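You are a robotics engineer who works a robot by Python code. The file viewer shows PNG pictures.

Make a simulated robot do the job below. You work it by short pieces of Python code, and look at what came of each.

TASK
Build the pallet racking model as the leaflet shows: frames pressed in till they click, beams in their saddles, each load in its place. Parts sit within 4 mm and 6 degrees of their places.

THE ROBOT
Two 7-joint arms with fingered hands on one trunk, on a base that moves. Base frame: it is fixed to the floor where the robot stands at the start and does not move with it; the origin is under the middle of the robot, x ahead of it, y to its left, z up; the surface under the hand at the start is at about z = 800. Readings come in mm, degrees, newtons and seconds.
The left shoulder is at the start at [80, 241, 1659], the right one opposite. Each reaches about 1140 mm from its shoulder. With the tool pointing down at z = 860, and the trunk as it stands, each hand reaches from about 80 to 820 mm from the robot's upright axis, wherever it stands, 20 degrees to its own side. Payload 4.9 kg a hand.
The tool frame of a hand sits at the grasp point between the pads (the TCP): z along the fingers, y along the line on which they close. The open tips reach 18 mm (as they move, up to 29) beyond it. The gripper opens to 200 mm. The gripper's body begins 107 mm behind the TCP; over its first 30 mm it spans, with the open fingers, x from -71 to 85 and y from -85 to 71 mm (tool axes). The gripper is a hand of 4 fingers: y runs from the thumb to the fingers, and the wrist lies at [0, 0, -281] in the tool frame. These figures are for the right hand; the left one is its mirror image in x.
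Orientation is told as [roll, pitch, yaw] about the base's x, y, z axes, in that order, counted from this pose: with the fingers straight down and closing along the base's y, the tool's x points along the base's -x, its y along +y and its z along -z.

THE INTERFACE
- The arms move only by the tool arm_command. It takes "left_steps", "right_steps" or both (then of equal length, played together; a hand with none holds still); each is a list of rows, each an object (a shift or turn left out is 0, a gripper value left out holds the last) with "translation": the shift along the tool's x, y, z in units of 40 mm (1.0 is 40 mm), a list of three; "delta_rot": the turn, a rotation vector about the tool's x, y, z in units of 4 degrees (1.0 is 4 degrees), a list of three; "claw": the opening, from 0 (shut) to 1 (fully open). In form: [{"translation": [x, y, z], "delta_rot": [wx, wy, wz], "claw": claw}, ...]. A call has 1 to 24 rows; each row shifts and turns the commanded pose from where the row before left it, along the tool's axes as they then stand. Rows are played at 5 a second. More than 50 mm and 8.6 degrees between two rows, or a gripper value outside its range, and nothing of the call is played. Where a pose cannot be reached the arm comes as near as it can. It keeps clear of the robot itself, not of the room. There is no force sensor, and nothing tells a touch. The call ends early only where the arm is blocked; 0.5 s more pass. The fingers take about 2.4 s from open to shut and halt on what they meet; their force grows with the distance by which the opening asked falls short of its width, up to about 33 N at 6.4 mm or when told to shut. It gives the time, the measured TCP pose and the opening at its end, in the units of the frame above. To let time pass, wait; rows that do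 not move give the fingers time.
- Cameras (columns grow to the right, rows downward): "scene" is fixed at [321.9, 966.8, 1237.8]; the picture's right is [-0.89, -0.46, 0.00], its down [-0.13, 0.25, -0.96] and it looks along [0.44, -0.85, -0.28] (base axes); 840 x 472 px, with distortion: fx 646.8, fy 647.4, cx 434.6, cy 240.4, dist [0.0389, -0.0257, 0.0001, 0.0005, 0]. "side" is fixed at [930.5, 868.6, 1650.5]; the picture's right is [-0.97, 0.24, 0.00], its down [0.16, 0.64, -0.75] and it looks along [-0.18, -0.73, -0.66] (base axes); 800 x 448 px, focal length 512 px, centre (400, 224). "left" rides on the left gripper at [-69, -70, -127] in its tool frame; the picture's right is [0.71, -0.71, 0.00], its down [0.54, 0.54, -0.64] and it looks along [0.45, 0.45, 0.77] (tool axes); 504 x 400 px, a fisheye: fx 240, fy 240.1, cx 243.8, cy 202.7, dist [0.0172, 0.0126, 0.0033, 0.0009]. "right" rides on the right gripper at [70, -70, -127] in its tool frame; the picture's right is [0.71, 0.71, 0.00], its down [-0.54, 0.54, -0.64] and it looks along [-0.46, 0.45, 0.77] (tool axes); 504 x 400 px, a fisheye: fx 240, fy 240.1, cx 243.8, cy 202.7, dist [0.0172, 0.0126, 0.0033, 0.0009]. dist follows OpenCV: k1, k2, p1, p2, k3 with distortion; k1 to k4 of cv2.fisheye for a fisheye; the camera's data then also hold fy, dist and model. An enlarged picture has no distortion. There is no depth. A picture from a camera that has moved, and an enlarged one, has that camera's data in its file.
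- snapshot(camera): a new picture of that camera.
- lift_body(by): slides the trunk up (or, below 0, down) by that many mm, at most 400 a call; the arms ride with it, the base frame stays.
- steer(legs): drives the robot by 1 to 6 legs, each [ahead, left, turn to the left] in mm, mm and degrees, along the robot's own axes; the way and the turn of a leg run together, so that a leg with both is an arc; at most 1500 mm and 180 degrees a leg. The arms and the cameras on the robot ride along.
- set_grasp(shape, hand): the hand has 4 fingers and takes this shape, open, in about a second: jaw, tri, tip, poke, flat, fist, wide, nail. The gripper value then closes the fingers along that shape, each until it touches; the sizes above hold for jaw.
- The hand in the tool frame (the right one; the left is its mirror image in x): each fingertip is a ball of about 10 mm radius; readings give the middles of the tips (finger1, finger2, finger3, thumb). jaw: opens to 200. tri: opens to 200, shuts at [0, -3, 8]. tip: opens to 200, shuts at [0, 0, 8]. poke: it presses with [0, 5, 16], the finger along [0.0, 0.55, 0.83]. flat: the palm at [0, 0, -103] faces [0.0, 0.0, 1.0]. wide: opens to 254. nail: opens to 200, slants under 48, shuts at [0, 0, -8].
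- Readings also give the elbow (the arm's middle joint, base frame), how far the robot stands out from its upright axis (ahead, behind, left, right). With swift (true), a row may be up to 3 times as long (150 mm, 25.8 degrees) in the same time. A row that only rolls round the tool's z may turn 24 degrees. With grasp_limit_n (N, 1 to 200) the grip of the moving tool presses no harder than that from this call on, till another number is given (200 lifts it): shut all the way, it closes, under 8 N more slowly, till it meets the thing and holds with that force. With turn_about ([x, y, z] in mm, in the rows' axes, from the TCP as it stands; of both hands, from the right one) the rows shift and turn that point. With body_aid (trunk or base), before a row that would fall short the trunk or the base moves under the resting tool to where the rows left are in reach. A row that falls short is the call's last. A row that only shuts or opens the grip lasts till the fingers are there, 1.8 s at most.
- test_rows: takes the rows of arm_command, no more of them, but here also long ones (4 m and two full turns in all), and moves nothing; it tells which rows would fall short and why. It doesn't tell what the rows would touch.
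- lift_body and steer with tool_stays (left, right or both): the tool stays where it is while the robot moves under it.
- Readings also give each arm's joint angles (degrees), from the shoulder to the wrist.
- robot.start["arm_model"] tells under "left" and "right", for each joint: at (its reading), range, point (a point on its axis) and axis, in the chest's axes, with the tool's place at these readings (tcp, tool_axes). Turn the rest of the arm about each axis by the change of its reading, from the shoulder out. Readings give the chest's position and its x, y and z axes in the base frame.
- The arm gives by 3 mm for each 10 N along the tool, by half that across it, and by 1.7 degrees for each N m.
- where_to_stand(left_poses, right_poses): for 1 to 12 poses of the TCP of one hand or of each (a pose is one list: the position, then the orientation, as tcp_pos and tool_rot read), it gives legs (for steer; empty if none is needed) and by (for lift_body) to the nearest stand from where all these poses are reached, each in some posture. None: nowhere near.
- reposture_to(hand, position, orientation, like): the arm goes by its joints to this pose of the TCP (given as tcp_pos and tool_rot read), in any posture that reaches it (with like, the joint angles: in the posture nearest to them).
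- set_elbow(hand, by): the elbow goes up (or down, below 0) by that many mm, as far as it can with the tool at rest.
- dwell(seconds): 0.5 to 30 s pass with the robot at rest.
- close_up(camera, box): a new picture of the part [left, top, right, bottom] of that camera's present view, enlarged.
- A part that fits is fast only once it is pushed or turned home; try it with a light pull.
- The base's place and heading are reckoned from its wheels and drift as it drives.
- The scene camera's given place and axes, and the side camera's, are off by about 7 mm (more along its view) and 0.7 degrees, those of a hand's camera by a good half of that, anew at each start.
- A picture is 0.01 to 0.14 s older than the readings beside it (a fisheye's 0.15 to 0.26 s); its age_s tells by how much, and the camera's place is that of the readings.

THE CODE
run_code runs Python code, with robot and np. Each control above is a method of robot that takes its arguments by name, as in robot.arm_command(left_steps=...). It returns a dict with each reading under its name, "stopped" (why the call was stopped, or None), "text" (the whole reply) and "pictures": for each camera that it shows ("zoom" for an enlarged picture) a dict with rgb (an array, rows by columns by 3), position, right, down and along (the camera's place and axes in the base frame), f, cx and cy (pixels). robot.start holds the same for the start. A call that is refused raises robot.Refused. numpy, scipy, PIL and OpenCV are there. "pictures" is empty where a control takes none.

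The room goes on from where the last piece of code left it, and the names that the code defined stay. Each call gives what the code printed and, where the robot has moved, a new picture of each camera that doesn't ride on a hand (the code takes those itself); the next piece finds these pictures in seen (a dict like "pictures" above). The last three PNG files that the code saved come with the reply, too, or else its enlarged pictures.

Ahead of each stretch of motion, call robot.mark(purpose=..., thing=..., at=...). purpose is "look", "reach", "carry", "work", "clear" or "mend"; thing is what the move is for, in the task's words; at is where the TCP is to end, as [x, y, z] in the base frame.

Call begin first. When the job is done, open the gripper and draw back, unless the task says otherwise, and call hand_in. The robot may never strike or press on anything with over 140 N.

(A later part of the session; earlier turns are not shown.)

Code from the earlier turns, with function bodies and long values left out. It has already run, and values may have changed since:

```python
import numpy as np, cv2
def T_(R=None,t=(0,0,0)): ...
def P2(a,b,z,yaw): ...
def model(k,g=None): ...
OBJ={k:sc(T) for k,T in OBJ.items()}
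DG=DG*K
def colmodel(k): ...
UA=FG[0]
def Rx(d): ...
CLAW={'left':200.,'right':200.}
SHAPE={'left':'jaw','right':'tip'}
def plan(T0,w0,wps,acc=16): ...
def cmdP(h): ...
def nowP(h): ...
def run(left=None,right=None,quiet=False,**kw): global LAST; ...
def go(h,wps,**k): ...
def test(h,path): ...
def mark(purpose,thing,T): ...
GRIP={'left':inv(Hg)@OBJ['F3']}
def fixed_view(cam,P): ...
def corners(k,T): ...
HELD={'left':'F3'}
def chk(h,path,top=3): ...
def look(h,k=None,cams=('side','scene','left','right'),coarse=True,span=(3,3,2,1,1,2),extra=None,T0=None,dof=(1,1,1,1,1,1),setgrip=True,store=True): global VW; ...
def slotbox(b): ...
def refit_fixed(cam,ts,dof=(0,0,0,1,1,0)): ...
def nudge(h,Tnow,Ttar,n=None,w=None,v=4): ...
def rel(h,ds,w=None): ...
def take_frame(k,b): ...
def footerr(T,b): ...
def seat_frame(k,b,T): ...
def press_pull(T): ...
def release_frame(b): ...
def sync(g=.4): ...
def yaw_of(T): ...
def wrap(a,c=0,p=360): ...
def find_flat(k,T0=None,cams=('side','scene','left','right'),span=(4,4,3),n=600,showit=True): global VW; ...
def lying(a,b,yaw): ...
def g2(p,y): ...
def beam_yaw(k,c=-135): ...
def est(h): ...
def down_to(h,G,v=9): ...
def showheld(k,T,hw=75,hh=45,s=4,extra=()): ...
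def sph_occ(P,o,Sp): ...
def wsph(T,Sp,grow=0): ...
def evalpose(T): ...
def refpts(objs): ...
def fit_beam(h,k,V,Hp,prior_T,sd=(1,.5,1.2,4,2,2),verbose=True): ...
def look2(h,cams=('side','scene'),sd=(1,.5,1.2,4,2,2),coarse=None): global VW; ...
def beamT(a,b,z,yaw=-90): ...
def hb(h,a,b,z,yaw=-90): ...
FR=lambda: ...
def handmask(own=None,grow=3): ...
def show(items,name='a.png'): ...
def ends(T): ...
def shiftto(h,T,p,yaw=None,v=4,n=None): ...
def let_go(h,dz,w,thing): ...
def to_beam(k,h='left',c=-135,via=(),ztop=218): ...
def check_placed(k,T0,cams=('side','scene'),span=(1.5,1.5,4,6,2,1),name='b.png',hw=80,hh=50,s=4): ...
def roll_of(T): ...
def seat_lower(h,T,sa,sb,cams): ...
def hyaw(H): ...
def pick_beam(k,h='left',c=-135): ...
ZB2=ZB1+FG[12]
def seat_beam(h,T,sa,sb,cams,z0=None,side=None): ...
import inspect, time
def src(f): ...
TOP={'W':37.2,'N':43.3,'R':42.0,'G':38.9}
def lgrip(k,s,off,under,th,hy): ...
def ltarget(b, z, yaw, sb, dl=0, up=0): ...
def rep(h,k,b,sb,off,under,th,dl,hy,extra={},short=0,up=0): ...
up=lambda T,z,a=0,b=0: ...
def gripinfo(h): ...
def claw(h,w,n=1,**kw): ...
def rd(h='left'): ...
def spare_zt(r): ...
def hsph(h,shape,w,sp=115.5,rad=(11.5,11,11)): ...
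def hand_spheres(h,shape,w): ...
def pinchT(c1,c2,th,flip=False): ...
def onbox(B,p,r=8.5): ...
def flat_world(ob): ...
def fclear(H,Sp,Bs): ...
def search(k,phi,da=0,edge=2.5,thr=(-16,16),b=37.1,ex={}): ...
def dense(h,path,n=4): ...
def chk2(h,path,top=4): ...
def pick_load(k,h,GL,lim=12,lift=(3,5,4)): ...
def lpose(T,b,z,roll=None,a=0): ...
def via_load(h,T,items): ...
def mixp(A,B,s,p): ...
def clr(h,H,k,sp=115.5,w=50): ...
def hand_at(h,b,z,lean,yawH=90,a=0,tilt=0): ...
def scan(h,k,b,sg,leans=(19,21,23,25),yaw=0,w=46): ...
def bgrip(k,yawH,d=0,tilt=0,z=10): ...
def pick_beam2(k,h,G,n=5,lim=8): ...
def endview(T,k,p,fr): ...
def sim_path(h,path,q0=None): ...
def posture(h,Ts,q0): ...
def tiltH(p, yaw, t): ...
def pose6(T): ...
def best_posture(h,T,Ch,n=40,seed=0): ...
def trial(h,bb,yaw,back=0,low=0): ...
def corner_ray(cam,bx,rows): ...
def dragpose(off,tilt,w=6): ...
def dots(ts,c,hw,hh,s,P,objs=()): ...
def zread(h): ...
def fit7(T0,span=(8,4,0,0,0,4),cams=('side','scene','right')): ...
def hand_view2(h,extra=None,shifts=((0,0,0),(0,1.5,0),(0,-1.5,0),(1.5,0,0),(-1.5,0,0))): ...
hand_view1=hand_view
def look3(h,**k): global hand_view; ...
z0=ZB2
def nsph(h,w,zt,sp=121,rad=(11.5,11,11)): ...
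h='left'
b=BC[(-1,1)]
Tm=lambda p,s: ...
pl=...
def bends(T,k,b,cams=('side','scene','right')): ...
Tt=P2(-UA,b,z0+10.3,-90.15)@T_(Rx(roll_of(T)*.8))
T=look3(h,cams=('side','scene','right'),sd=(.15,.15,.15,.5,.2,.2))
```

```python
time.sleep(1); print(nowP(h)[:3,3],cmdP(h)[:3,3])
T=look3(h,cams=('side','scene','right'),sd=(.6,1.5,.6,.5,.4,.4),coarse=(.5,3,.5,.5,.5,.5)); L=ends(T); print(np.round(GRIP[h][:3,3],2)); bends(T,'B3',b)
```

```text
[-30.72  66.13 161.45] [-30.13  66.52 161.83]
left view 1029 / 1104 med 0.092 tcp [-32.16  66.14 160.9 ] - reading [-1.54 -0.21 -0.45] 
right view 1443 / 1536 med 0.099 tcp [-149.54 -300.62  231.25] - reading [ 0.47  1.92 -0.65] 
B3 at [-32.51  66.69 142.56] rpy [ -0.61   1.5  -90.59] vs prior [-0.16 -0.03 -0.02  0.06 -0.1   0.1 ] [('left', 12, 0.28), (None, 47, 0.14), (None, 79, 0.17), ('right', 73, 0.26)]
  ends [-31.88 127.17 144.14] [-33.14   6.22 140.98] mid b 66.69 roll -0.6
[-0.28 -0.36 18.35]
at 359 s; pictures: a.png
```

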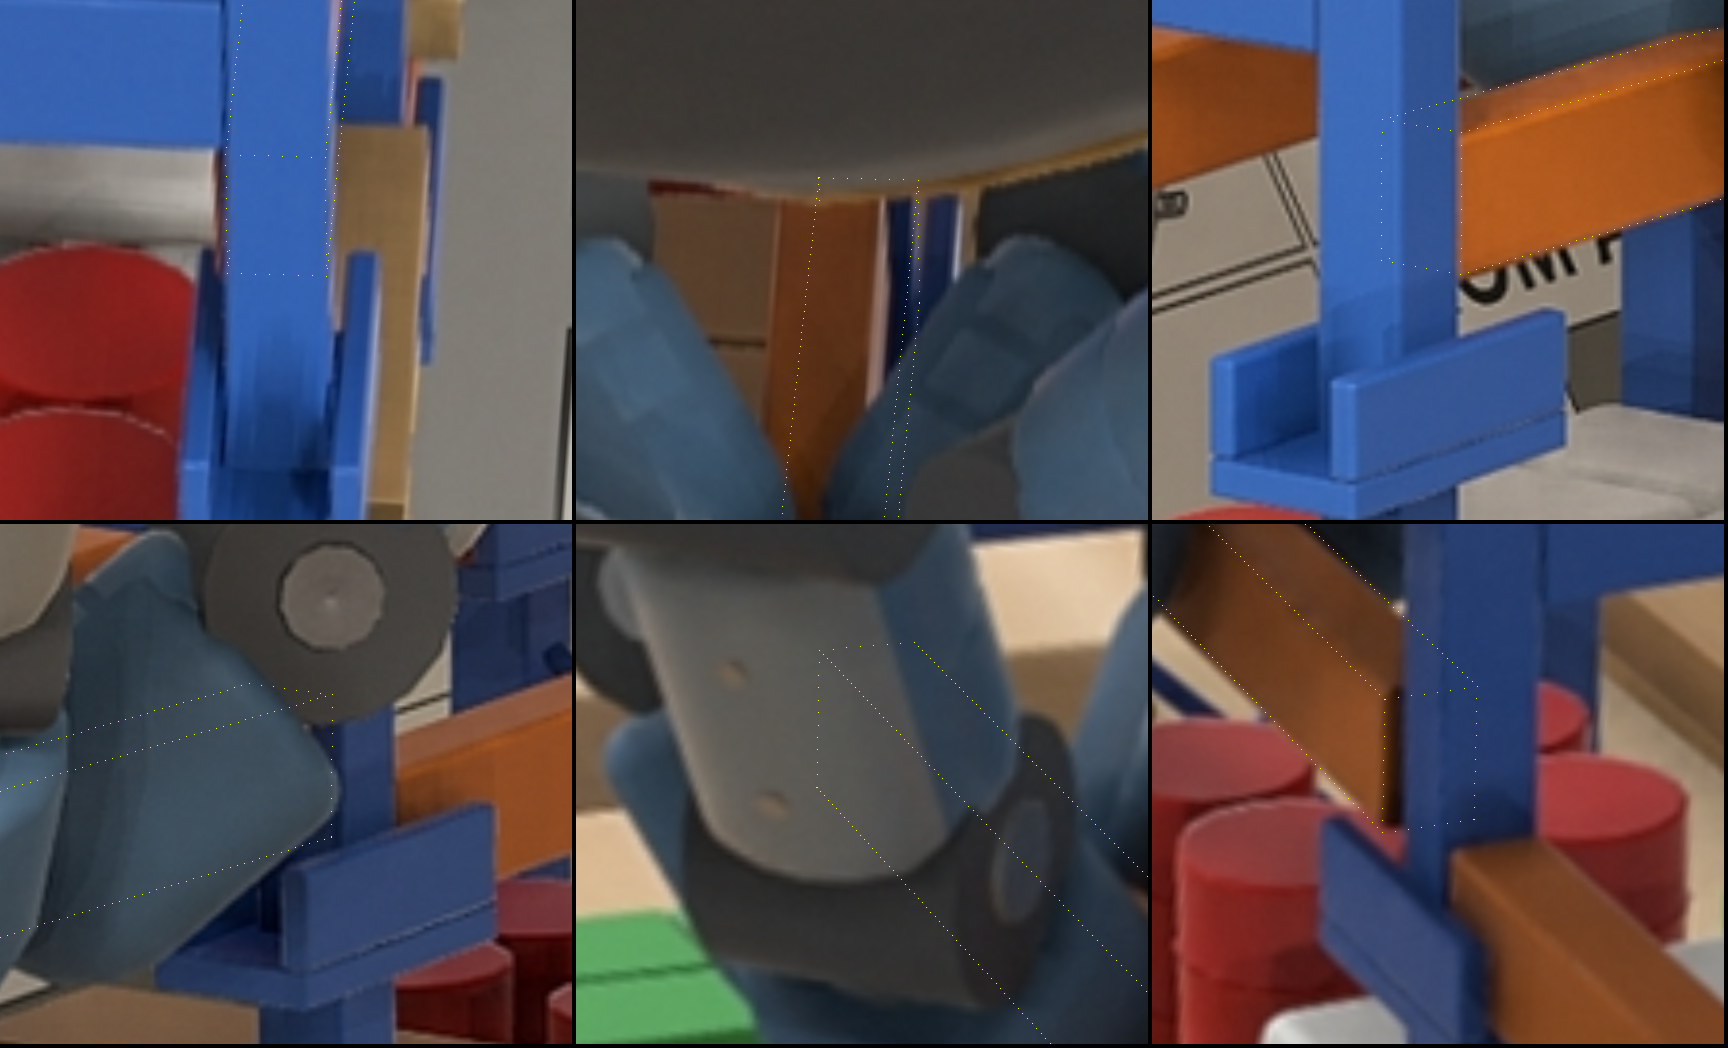

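```python
Ti=P2(-UA,b,142.4,-90)
P=corners('B3',Ti); ts=fixed_view('side',np.vstack([P,P+[15,0,0],P-[15,0,0]]))
o=[(Ti,model('B3'))]
show([(ts,(-UA,b,148),20,55,14,o),(ts,(-UA,b,148),20,55,14,[(OBJ['F2'],model('F2')),(OBJ['F1'],model('F1'))]),(ts,(-UA,b,148),20,55,14,[])])
```

```text
at 359 s; pictures: a.png
```

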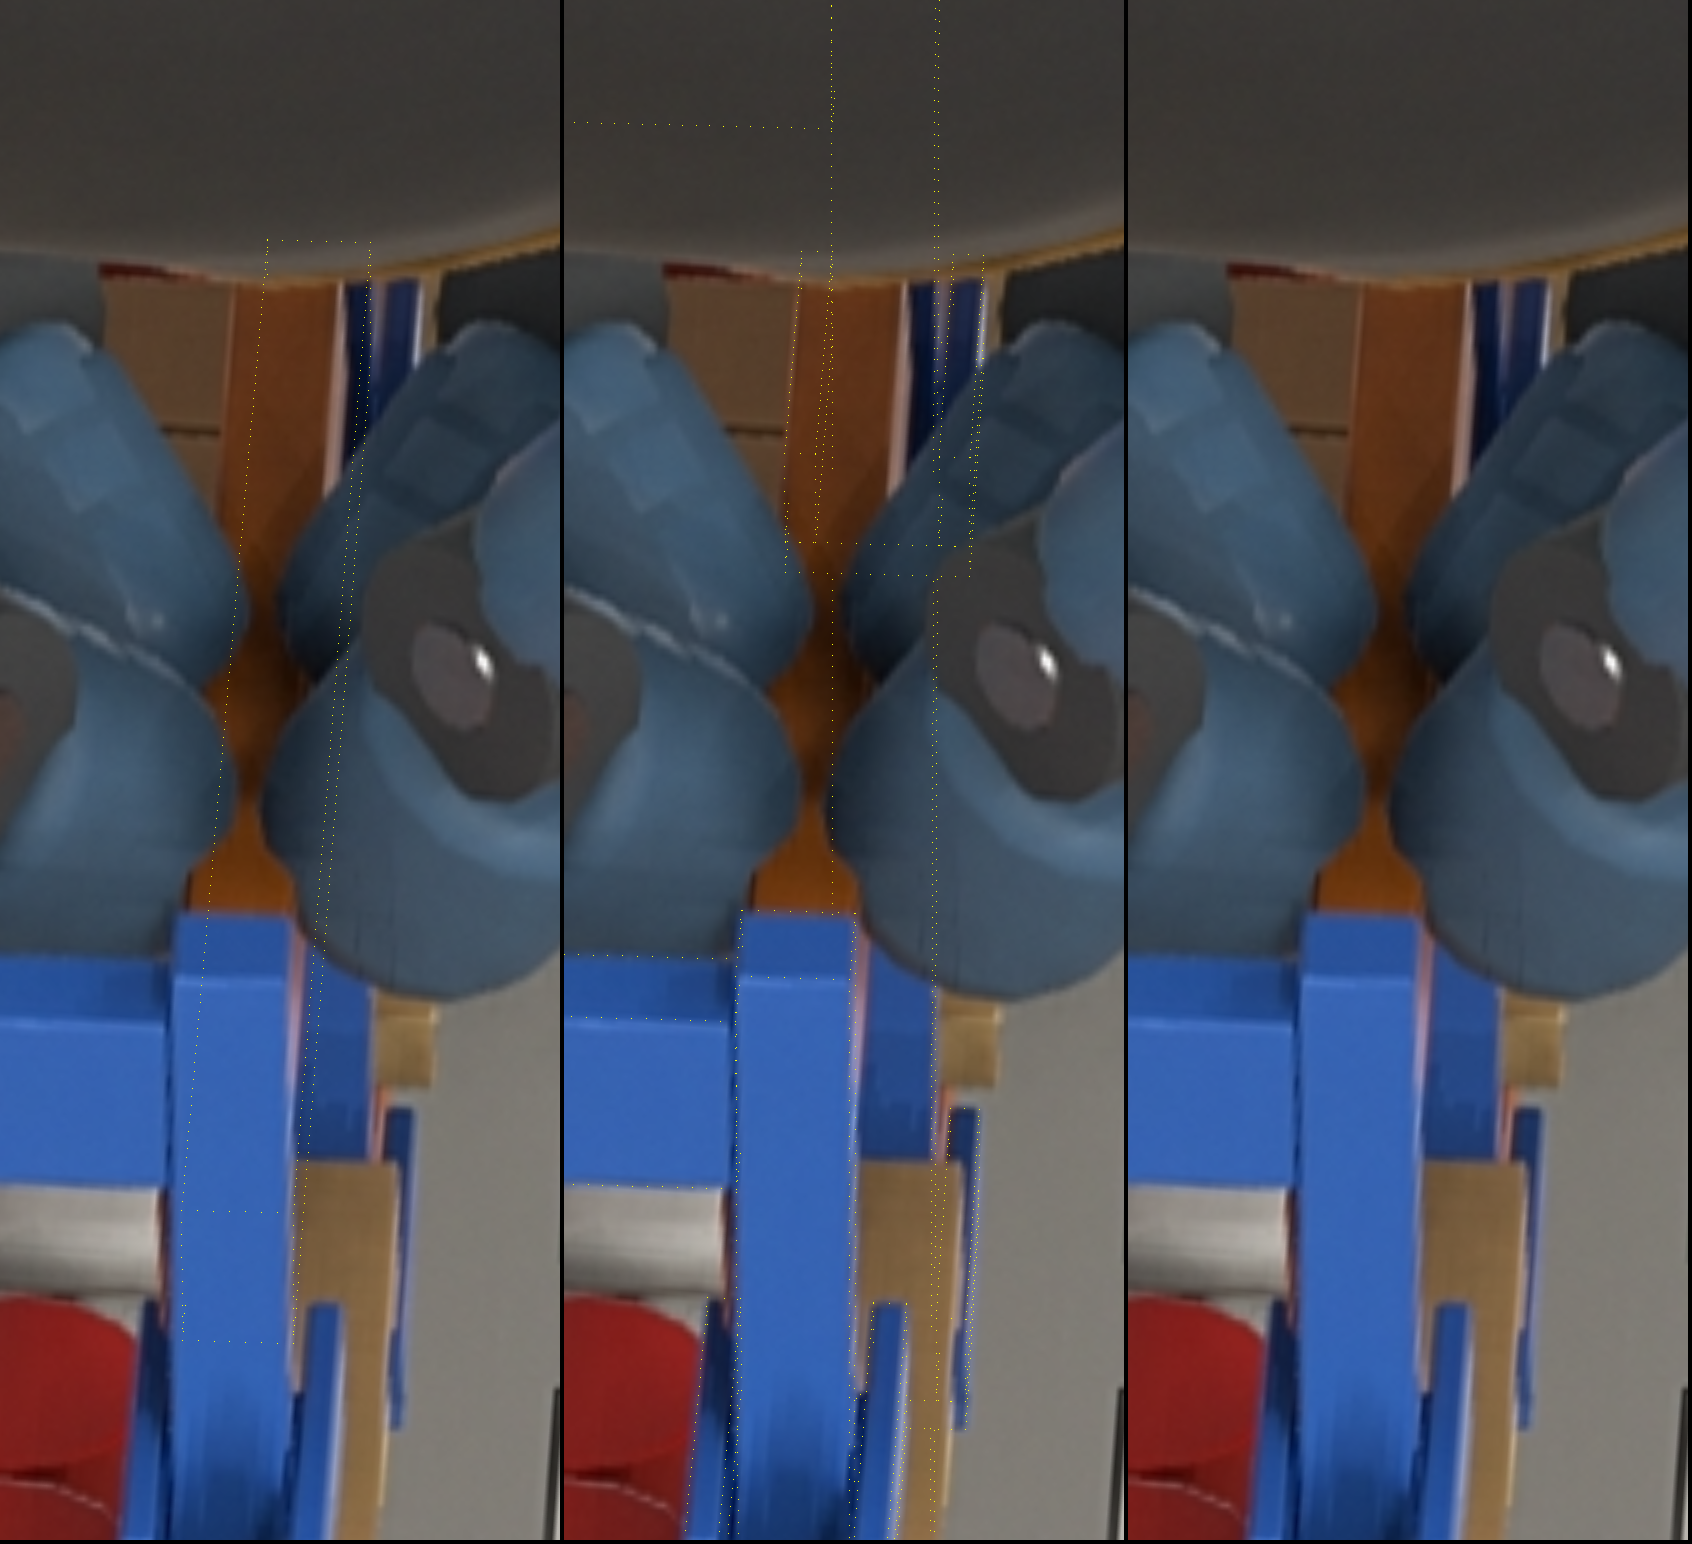

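```python
Tn=P2(-30.7,65.8,142.5,-89.57); Tt=P2(-UA,65.8,141.7,-90)
run(left=nudge(h,Tn,Tt,n=2),quiet=True); time.sleep(1); print(nowP(h)[:3,3],cmdP(h)[:3,3])
Ti=P2(-UA,b,141.7,-90); ts=fixed_view('side',np.vstack([P,P+[15,0,0],P-[15,0,0]])); o=[(Ti,model('B3'))]
ts2=fixed_view('scene',np.vstack([P,P+[15,0,0],P-[15,0,0]]))
show([(ts,(-UA,b,148),20,50,14,o),(ts2,(-UA,b+50,148),30,50,14,o)])
```

```text
[-32.89  66.84 161.15] [-31.88  66.51 161.03]
at 360 s; pictures: scene, side, a.png
```

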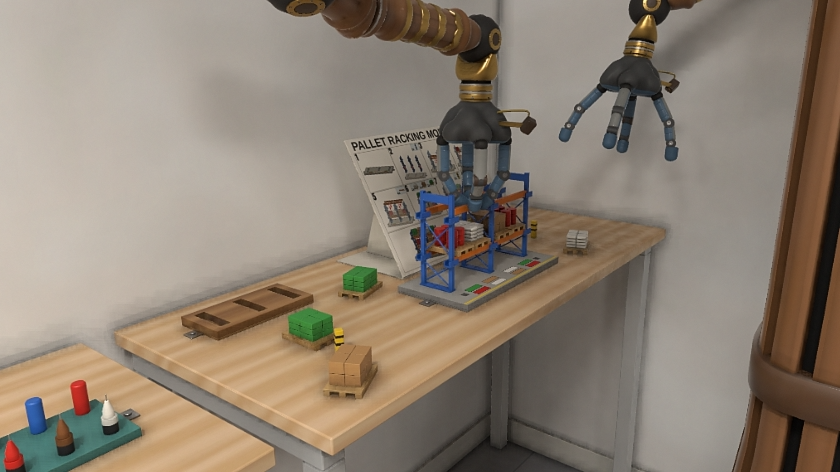

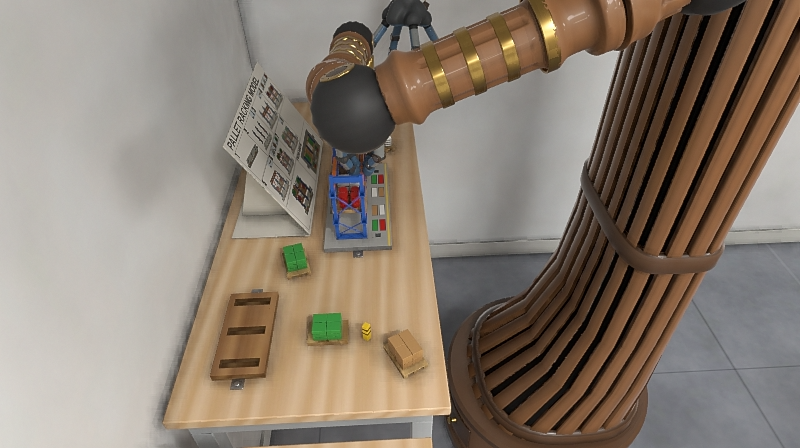

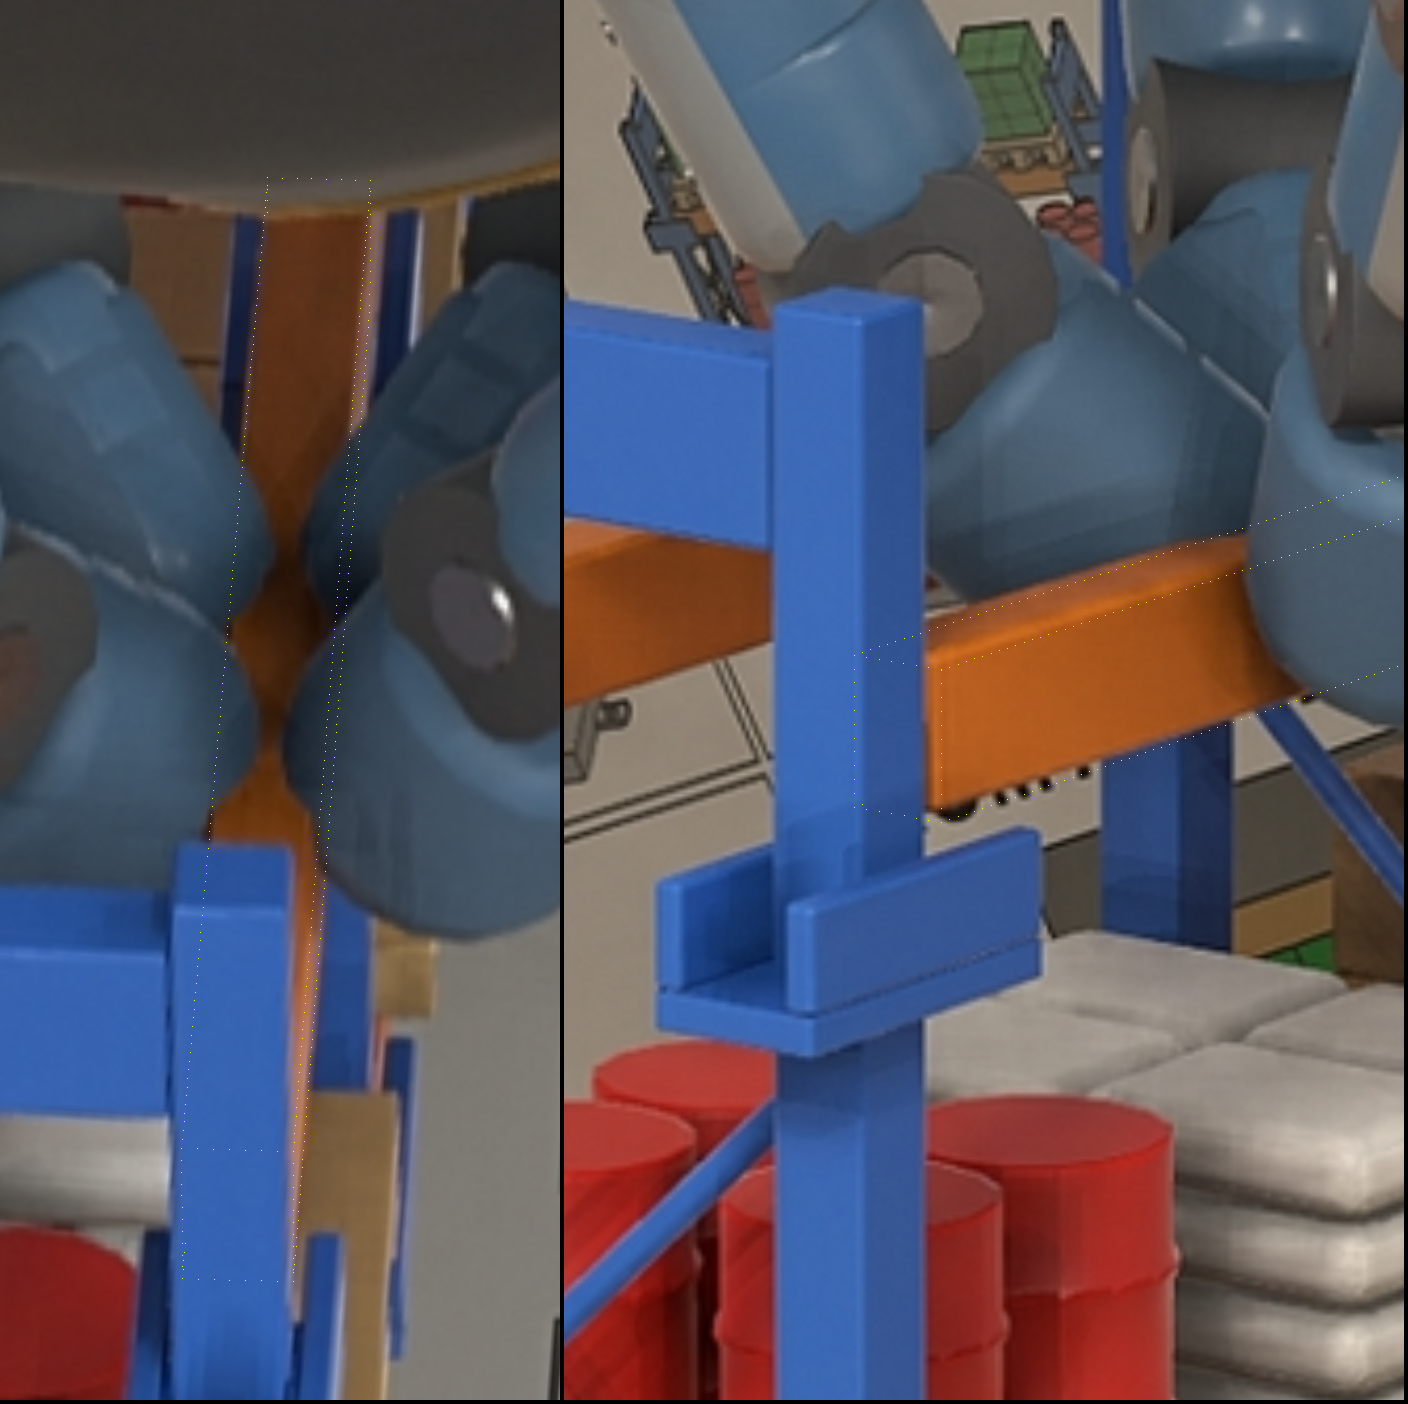

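```python
run(left=rel(h,[(.15,0,-1.6),(.05,0,-2.5),(0,0,-2.7),(0,0,-2.5)])); time.sleep(1)
Ti=P2(-UA,b,ZB2,-90); P=corners('B3',Ti); PP=np.vstack([P,P+[15,0,20],P-[15,0,10]]); o=[(Ti,model('B3'))]
tr,_=hand_view2('right',extra=PP)
show([(fixed_view('side',PP),(-UA,b,140),20,45,10,o),(fixed_view('scene',PP),(-UA,b+50,140),30,45,10,o),(tr,(-UA,b-50,140),30,45,10,o)])
```

```text
t 360.9 rows 4
left tcp [-31.3   66.53 151.95] rpy [  -0.78    1.39 -134.11] err [0.38 0.01 0.22] [ 0.23  0.1  -0.36] w 14.9 q [12.0, 71.0, -104.0, 101.0, 68.0, -82.0, 49.0] elbow [-56. 471. 518.]
right view 1445 / 1528 med 0.096 tcp [-149.71 -300.75  231.21] - reading [ 0.33  1.9  -0.69]
at 361 s; pictures: scene, side, a.png
```

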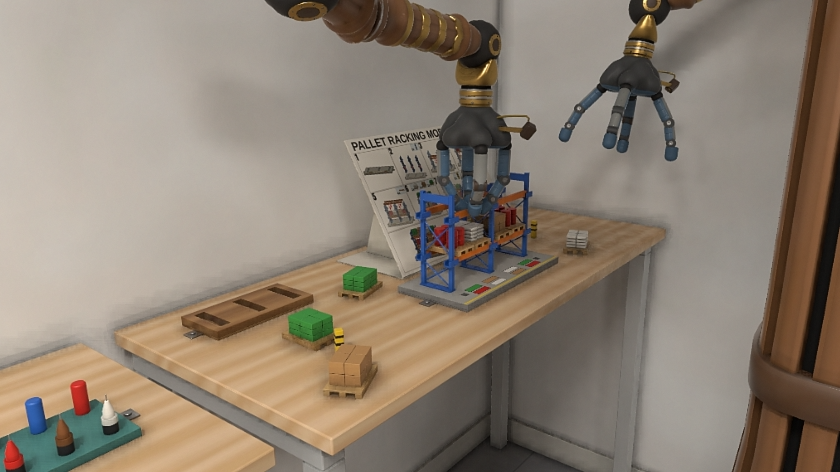

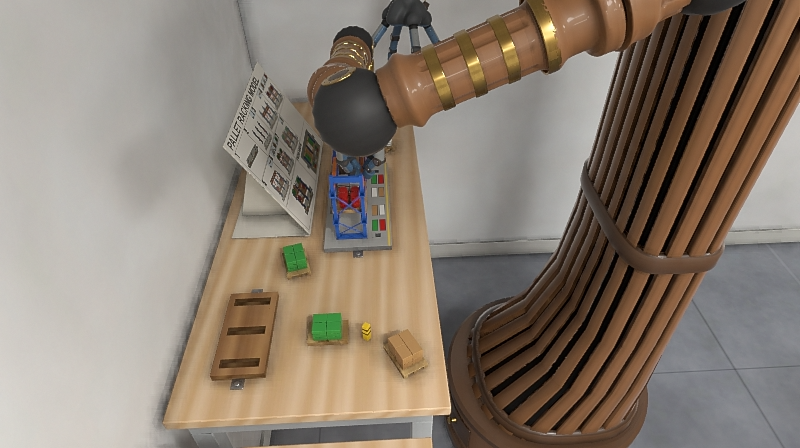

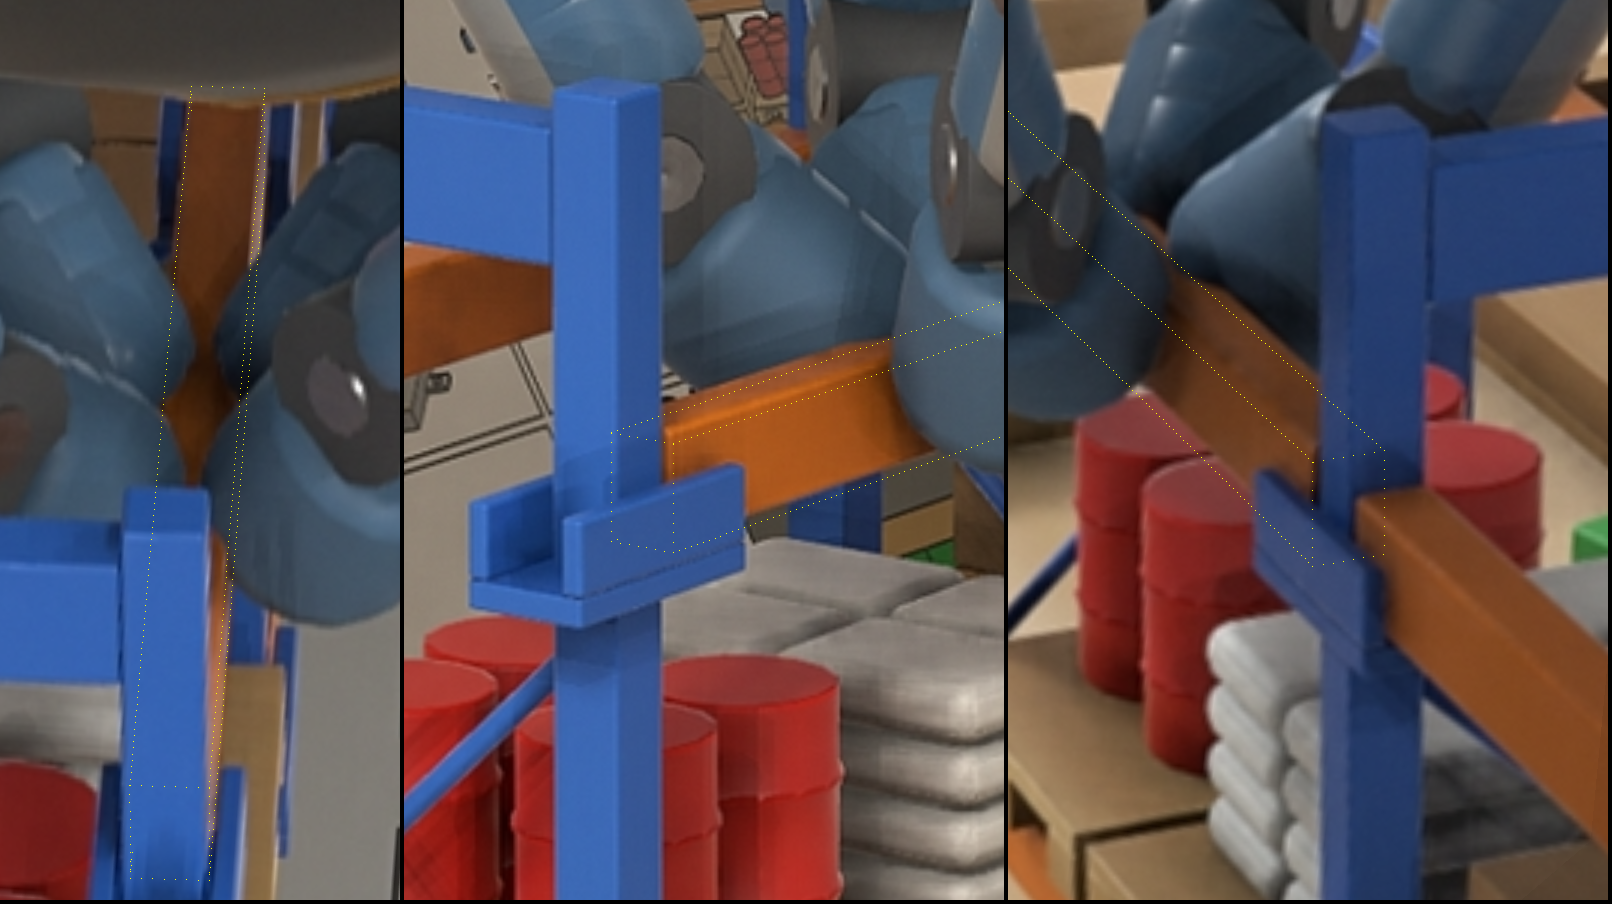

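```python
Hu=up(cmdP(h),75,-8,14); mark('clear','upper beam, front left',Hu)
C=cmdP(h)
pl=[(up(C,-.4),24),(up(C,-.4),30),(up(C,-.4),30)]+plan(up(C,-.4),30,[(up(C,32),30,14,10),(Hu,None,30,0)])
HELD[h]=None; OBJ['B3']=P2(-UA,b,ZB2,-90); chk2(h,pl[3:])
run(left=pl); time.sleep(1)
hand_view=hand_view2
T=check_placed('B3',OBJ['B3'],cams=('side','scene','right'),span=(1,1,1.5,3,1,.5)); ends(T)
hand_view=hand_view1
for k in 'NWG': print(k,colmodel(k+'1')[-1], TOP[k])
```

```text
left 6 rows [(-3.7, 'B3', 2.5, 0.0), (15.1, 'F1', 0.0, 0.75), (15.7, 'F2', 1.0, 0.75), (26.7, 'B2', 1.0, 0.75)] other hand 220.4
t 364.0 rows 9
left tcp [-39.15  80.03 227.85] rpy [  -0.78    1.39 -134.11] err [ 0.53 -0.48  1.12] [ 0.23  0.1  -0.36] w 30.3 q [14.0, 75.0, -100.0, 108.0, 72.0, -88.0, 52.0] elbow [-45. 489. 550.]
right view 1616 / 1720 med 0.101 tcp [-149.81 -300.62  231.26] - reading [ 0.12  2.1  -0.59] 
B3 at [-33.05  66.02 132.7 ] rpy [  1.64   0.   -89.98] moved [-0.34 -0.49  0.27  0.23 -0.96  0.08] [(155, 0.31), (176, 0.1), (172, 0.06)]
  ends [-33.07 126.52 132.71] [-33.03   5.52 132.7 ] mid b 66.02 roll 1.6
N [[-27.52 -21.62   9.9 ]
 [ 27.52  21.62  43.34]] 43.3
W [[-27.5 -21.6   9.9]
 [ 27.5  21.6  37.3]] 37.2
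G [[-27.62 -21.65   9.9 ]
 [ 27.62  21.65  38.88]] 38.9
at 364 s; pictures: scene, side, b.png
```

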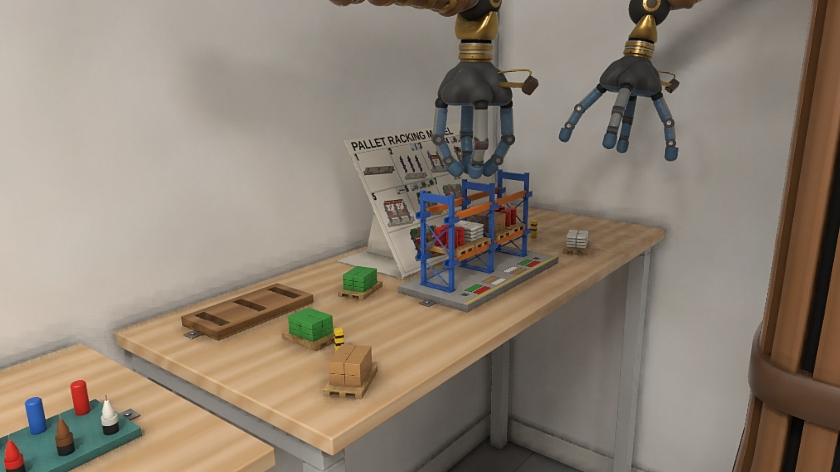

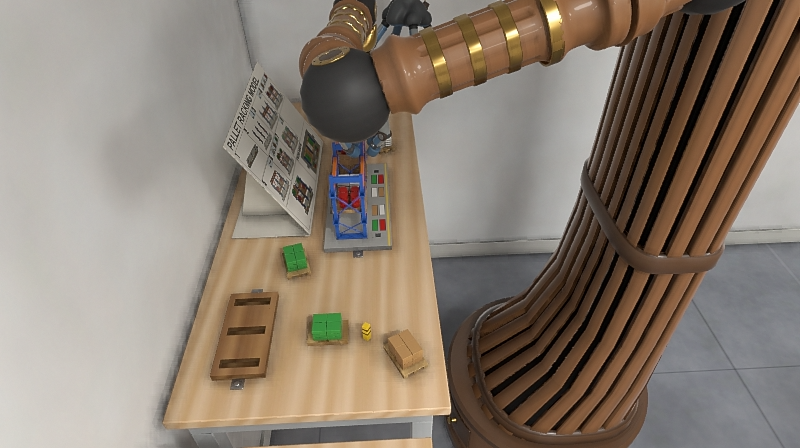

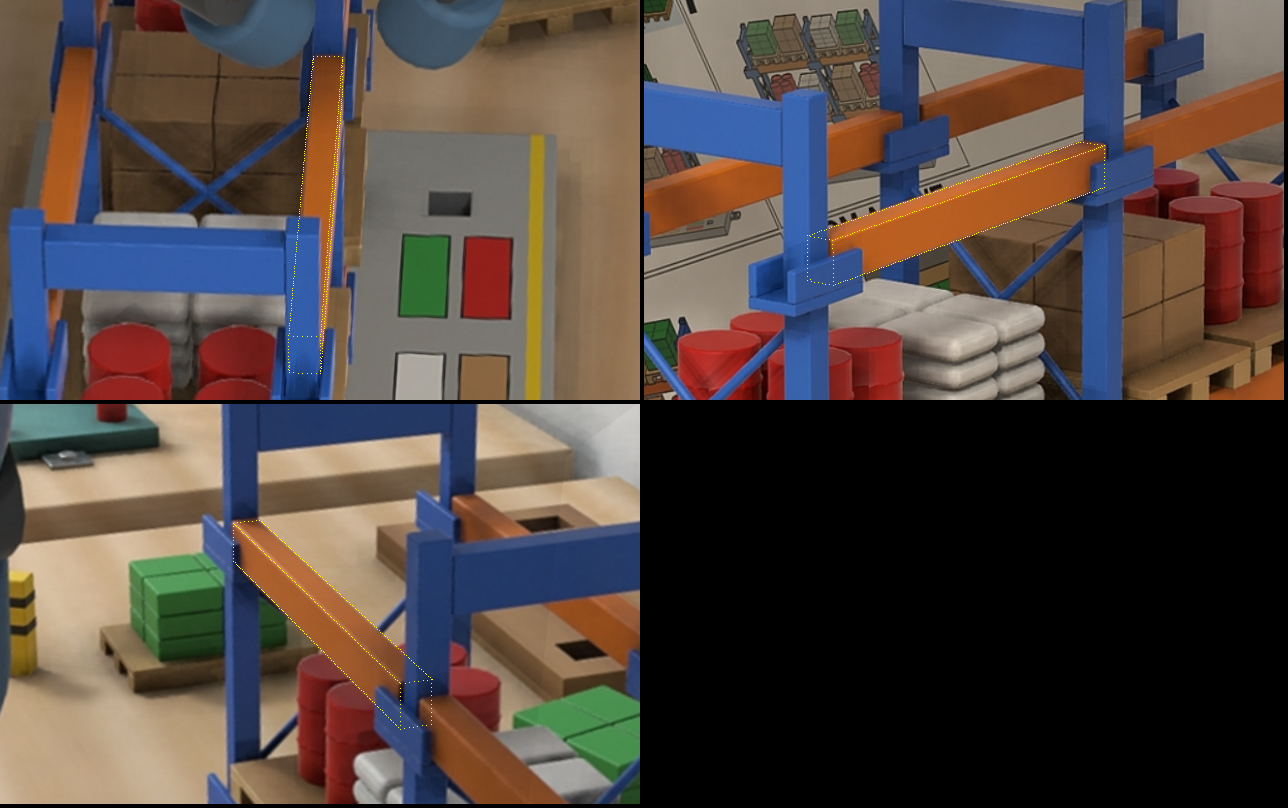

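```python
k='N1'; T=find_flat(k,cams=('side','scene'),span=(2,2,2))
GL=lgrip(k,1,0,3.5,0,-90); G=OBJ[k]@GL; print(np.round(G,2),hyaw(G))
print(clr(h,G,k,146,72),clr(h,G,k,115.5,55))
Hf=P2(0,37.1,143.9,0)@GL; print(hyaw(Hf),clr(h,Hf,k,115.5,55),clr(h,Hf,k,146,70))
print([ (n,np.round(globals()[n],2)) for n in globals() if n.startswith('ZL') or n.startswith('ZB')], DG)
```

```text
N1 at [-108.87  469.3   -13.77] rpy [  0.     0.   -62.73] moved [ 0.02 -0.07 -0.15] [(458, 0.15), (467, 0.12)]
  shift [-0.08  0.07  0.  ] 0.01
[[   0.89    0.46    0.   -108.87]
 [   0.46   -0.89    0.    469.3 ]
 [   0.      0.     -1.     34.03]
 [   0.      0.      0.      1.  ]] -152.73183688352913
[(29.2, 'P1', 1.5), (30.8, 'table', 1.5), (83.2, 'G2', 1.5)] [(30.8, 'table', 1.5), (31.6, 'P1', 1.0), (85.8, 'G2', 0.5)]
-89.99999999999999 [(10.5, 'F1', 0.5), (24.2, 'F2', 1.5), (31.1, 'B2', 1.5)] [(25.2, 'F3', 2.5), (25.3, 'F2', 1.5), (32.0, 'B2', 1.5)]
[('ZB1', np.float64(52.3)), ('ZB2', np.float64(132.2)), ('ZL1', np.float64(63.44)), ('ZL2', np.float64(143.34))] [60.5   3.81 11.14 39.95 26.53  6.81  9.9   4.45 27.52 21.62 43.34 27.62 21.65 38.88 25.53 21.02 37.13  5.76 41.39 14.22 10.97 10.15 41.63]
at 364 s; pictures: a.png
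```

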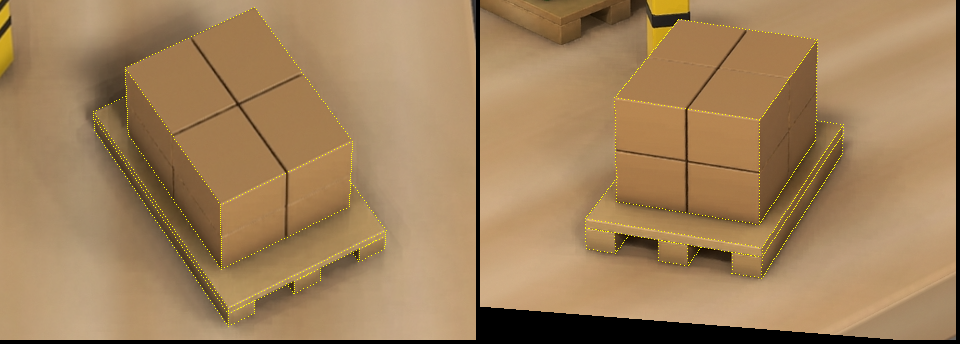

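```python
GL=lgrip(k,1,0,6,0,-90); G=OBJ[k]@GL; Hf=P2(0,37.1,143.9,0)@GL; print(clr(h,Hf,k,115.5,55))
mark('reach','brown load',G)
LAST=robot.set_grasp(shape='tip',hand='left'); SHAPE[h]='tip'; CLAW[h]=200
Hv=up(G,30); A=cmdP(h)
pl=go(h,[(mixp(A,Hv,.7,(-100,400,200)),95,46,90),(Hv,76,40,0)]); chk2(h,pl); test(h,pl)
run(left=pl); time.sleep(1); rd(h)
T=find_flat(k,cams=('side','scene','left'),span=(1.5,1.5,1.5)); print(est(h)[:3,3])
```

```text
[(9.4, 'F1', 0.5), (24.0, 'F2', 1.5), (28.6, 'B2', 1.5)]
left 13 rows [(22.4, 'N1', 3.5, 12.75), (22.8, 'F1', 1.5, 3.75), (28.7, 'F2', 1.5, 0.0), (40.9, 'P1', 1.5, 12.75)] other hand 172.0
every row is in reach
left fingertips at the last pose, as now bent (base frame): [[669.0, 273.0, 880.0], [830.0, 208.0, 868.0], [934.0, 353.0, 886.0], [767.0, 417.0, 867.0]]
t 368.2 rows 13
left tcp [-112.19  470.4    63.69] rpy [  -0.08   -0.2  -152.71] err [-3.31  1.1   2.17] [ 0.08 -0.2  -0.02] w 76.3 q [64.0, 78.0, -133.0, 122.0, 53.0, -63.0, 8.0] elbow [-259.  796.  553.]
t 368.2 w 76.3 gap 71.8 z 7.6 spare -141.9 144.0
left view 405 / 459 med 0.128 tcp [-110.66  469.13   61.57] - reading [ 1.65 -0.94 -1.94] 
N1 at [-108.74  469.21  -13.77] rpy [  0.     0.   -62.69] moved [0.14 0.02 0.02] [(400, 0.15), (423, 0.14), (402, 0.17)]
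  shift [ 0.14 -0.09  0.  ] 0.04
[-110.88  469.46   62.19]
at 368 s; pictures: scene, side, a.png
```

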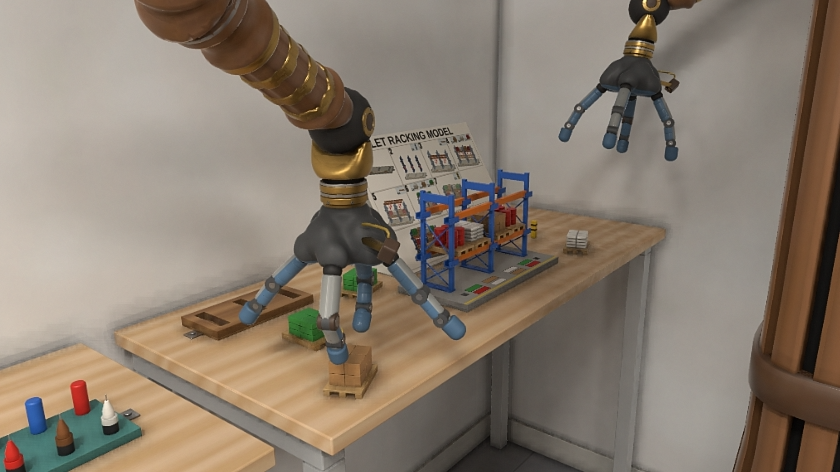

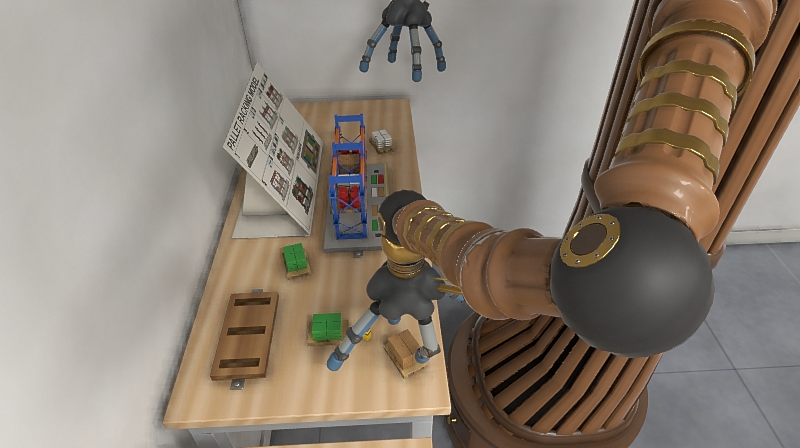

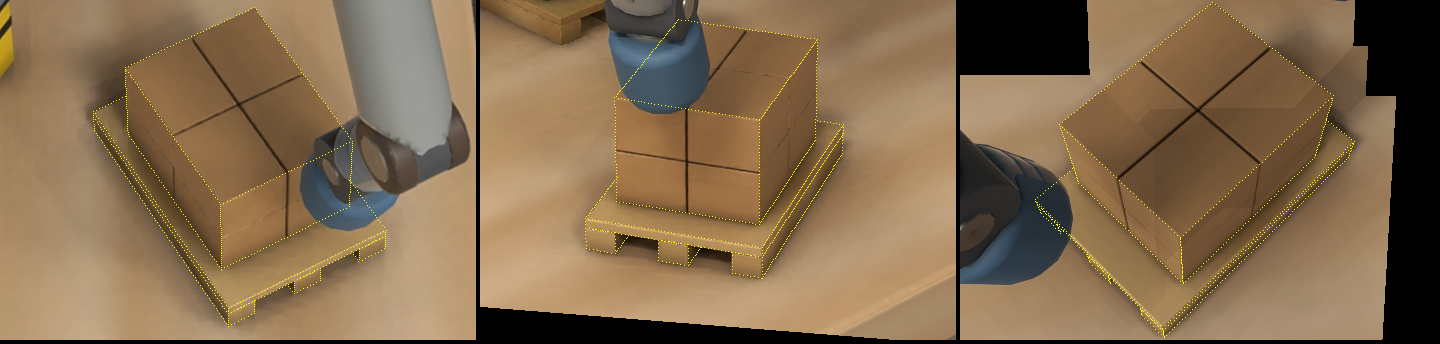

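```python
h='left'; k='N1'; print(LAST['time'],HELD,SHAPE,CLAW,np.round(cmdP(h)[:3,3],1))
assert HELD.get(h) is None and abs(cmdP(h)[2,3]-61.5)<3
pick_load(k,h,GL,lim=10)
mark('carry','brown load',Hf)
run(left=rel(h,[(0,0,3),(0,0,5),(0,0,7)])); time.sleep(1); rd(h)
T=look2(h,cams=('side','scene'),sd=(1.5,1.5,1.5,4,2,2)); showheld(k,T,hw=70,hh=50,s=3.8); print(np.round(GRIP[h],2))
```

```text
368.2 {'left': None, 'right': None} {'left': 'tip', 'right': 'jaw'} {'left': np.float64(76.0), 'right': np.float64(200.0)} [-108.9  469.3   61.5]
t 370.9 w 54.3 gap 51.4 z 7.8 spare -140.9 142.6
t 372.1 rows 3
left tcp [-107.61  468.81   45.89] rpy [   0.12    0.4  -152.61] err [-0.88 -0.23  0.03] [-0.03  0.29 -0.11] w 54.0 q [64.0, 77.0, -134.0, 120.0, 52.0, -62.0, 9.0] elbow [-258.  793.  546.]
t 372.1 w 54.0 gap 51.9 z 7.7 spare -120.1 124.0
left view 484 / 547 med 0.108 tcp [-107.24  468.42   45.71] - reading [ 1.05 -0.33  0.01] 
N1 at [-109.1   469.91    1.87] rpy [  0.11  -0.28 -62.75] vs prior [-2.35 -1.13  1.47 -0.27 -0.17 -0.07] [('left', 502, 0.06), (None, 387, 0.13), (None, 550, 0.13)]
[[-0.    1.    0.   -1.27]
 [ 1.    0.   -0.   -2.26]
 [-0.    0.   -1.   43.83]
 [ 0.    0.    0.    1.  ]]
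at 372 s; pictures: scene, side, a.png
```

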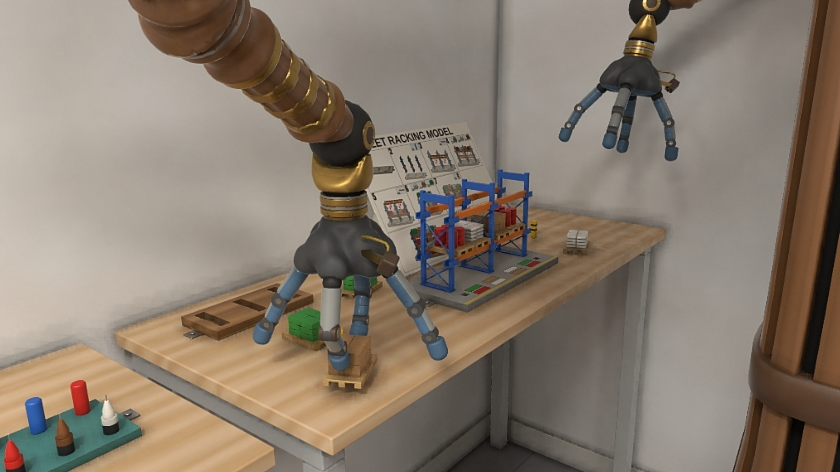

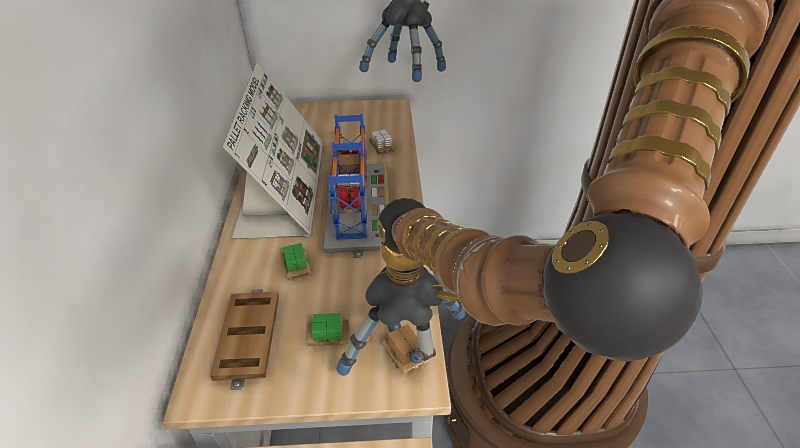

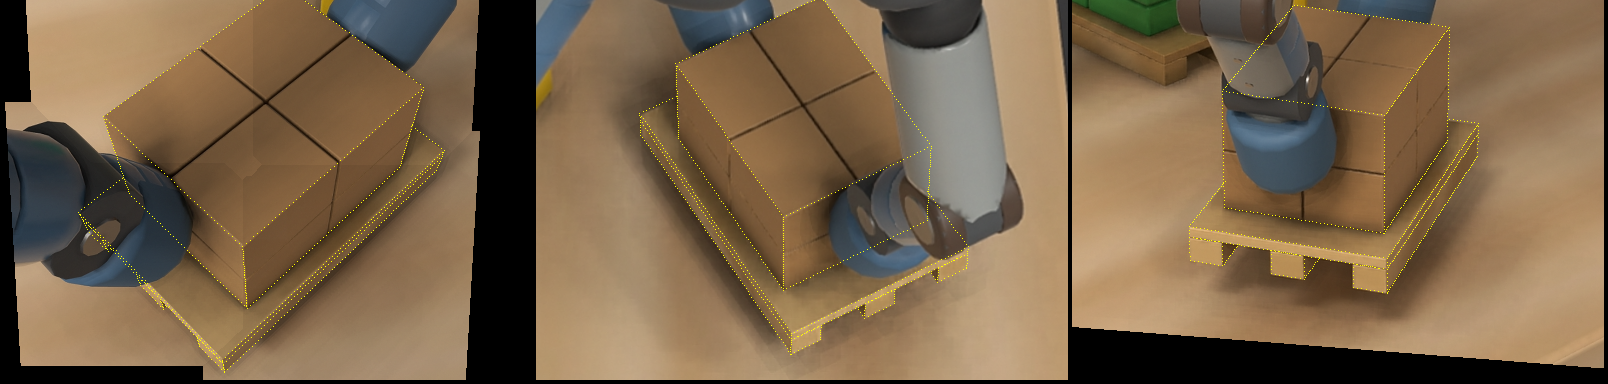

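```python
ZU=143.9
Th=P2(0,37.1,186,0)
pl=via_load(h,T,[(mixp(T,Th,.1,(-104,450,75)),36,45),(mixp(T,Th,.6,(-50,260,212)),44,80),(mixp(T,Th,1,(0,45,208)),40,16),(Th,16,0)])
chk2(h,pl,5); test(h,pl)
run(left=pl); time.sleep(1); rd(h)
T=look2(h,cams=('side','scene','right'),sd=(.7,.7,.7,3,1,1)); showheld(k,T,hw=70,hh=50,s=4.5)
```

```text
left 17 rows [(9.8, 'held-F2', 16.75), (18.2, 'held-table', 0.0), (28.7, 'held-P1', 1.5), (29.2, 'held-F1', 12.75), (42.3, 'F1', 0.5, 16.75)] other hand 186.3
every row is in reach
left fingertips at the last pose, as now bent (base frame): [[806.0, -249.0, 1039.0], [861.0, -138.0, 1036.0], [851.0, -10.0, 1041.0], [792.0, -125.0, 1037.0]]
t 376.0 rows 17
left tcp [  1.72  38.7  230.27] rpy [ -0.19   0.18 -90.11] err [-0.34 -0.21  0.29] [0.01 0.18 0.14] w 53.9 q [10.0, 71.0, -92.0, 98.0, 70.0, -90.0, 89.0] elbow [-53. 454. 525.]
t 376.0 w 53.9 gap 51.1 z 7.7 spare -116.0 114.4
left view 922 / 1002 med 0.091 tcp [  2.73  39.53 228.9 ] - reading [ 0.74  0.69 -1.03] 
right view 1565 / 1659 med 0.112 tcp [-149.59 -300.71  231.3 ] - reading [ 0.43  2.04 -0.6 ] 
N1 at [  0.13  38.57 185.54] rpy [-0.49  0.22 -0.18] vs prior [-0.01  0.33  0.46 -0.59 -0.12 -0.13] [('left', 498, 0.11), (None, 212, 0.14), (None, 570, 0.13), ('right', 399, 0.25)]
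at 376 s; pictures: scene, side, a.png
```

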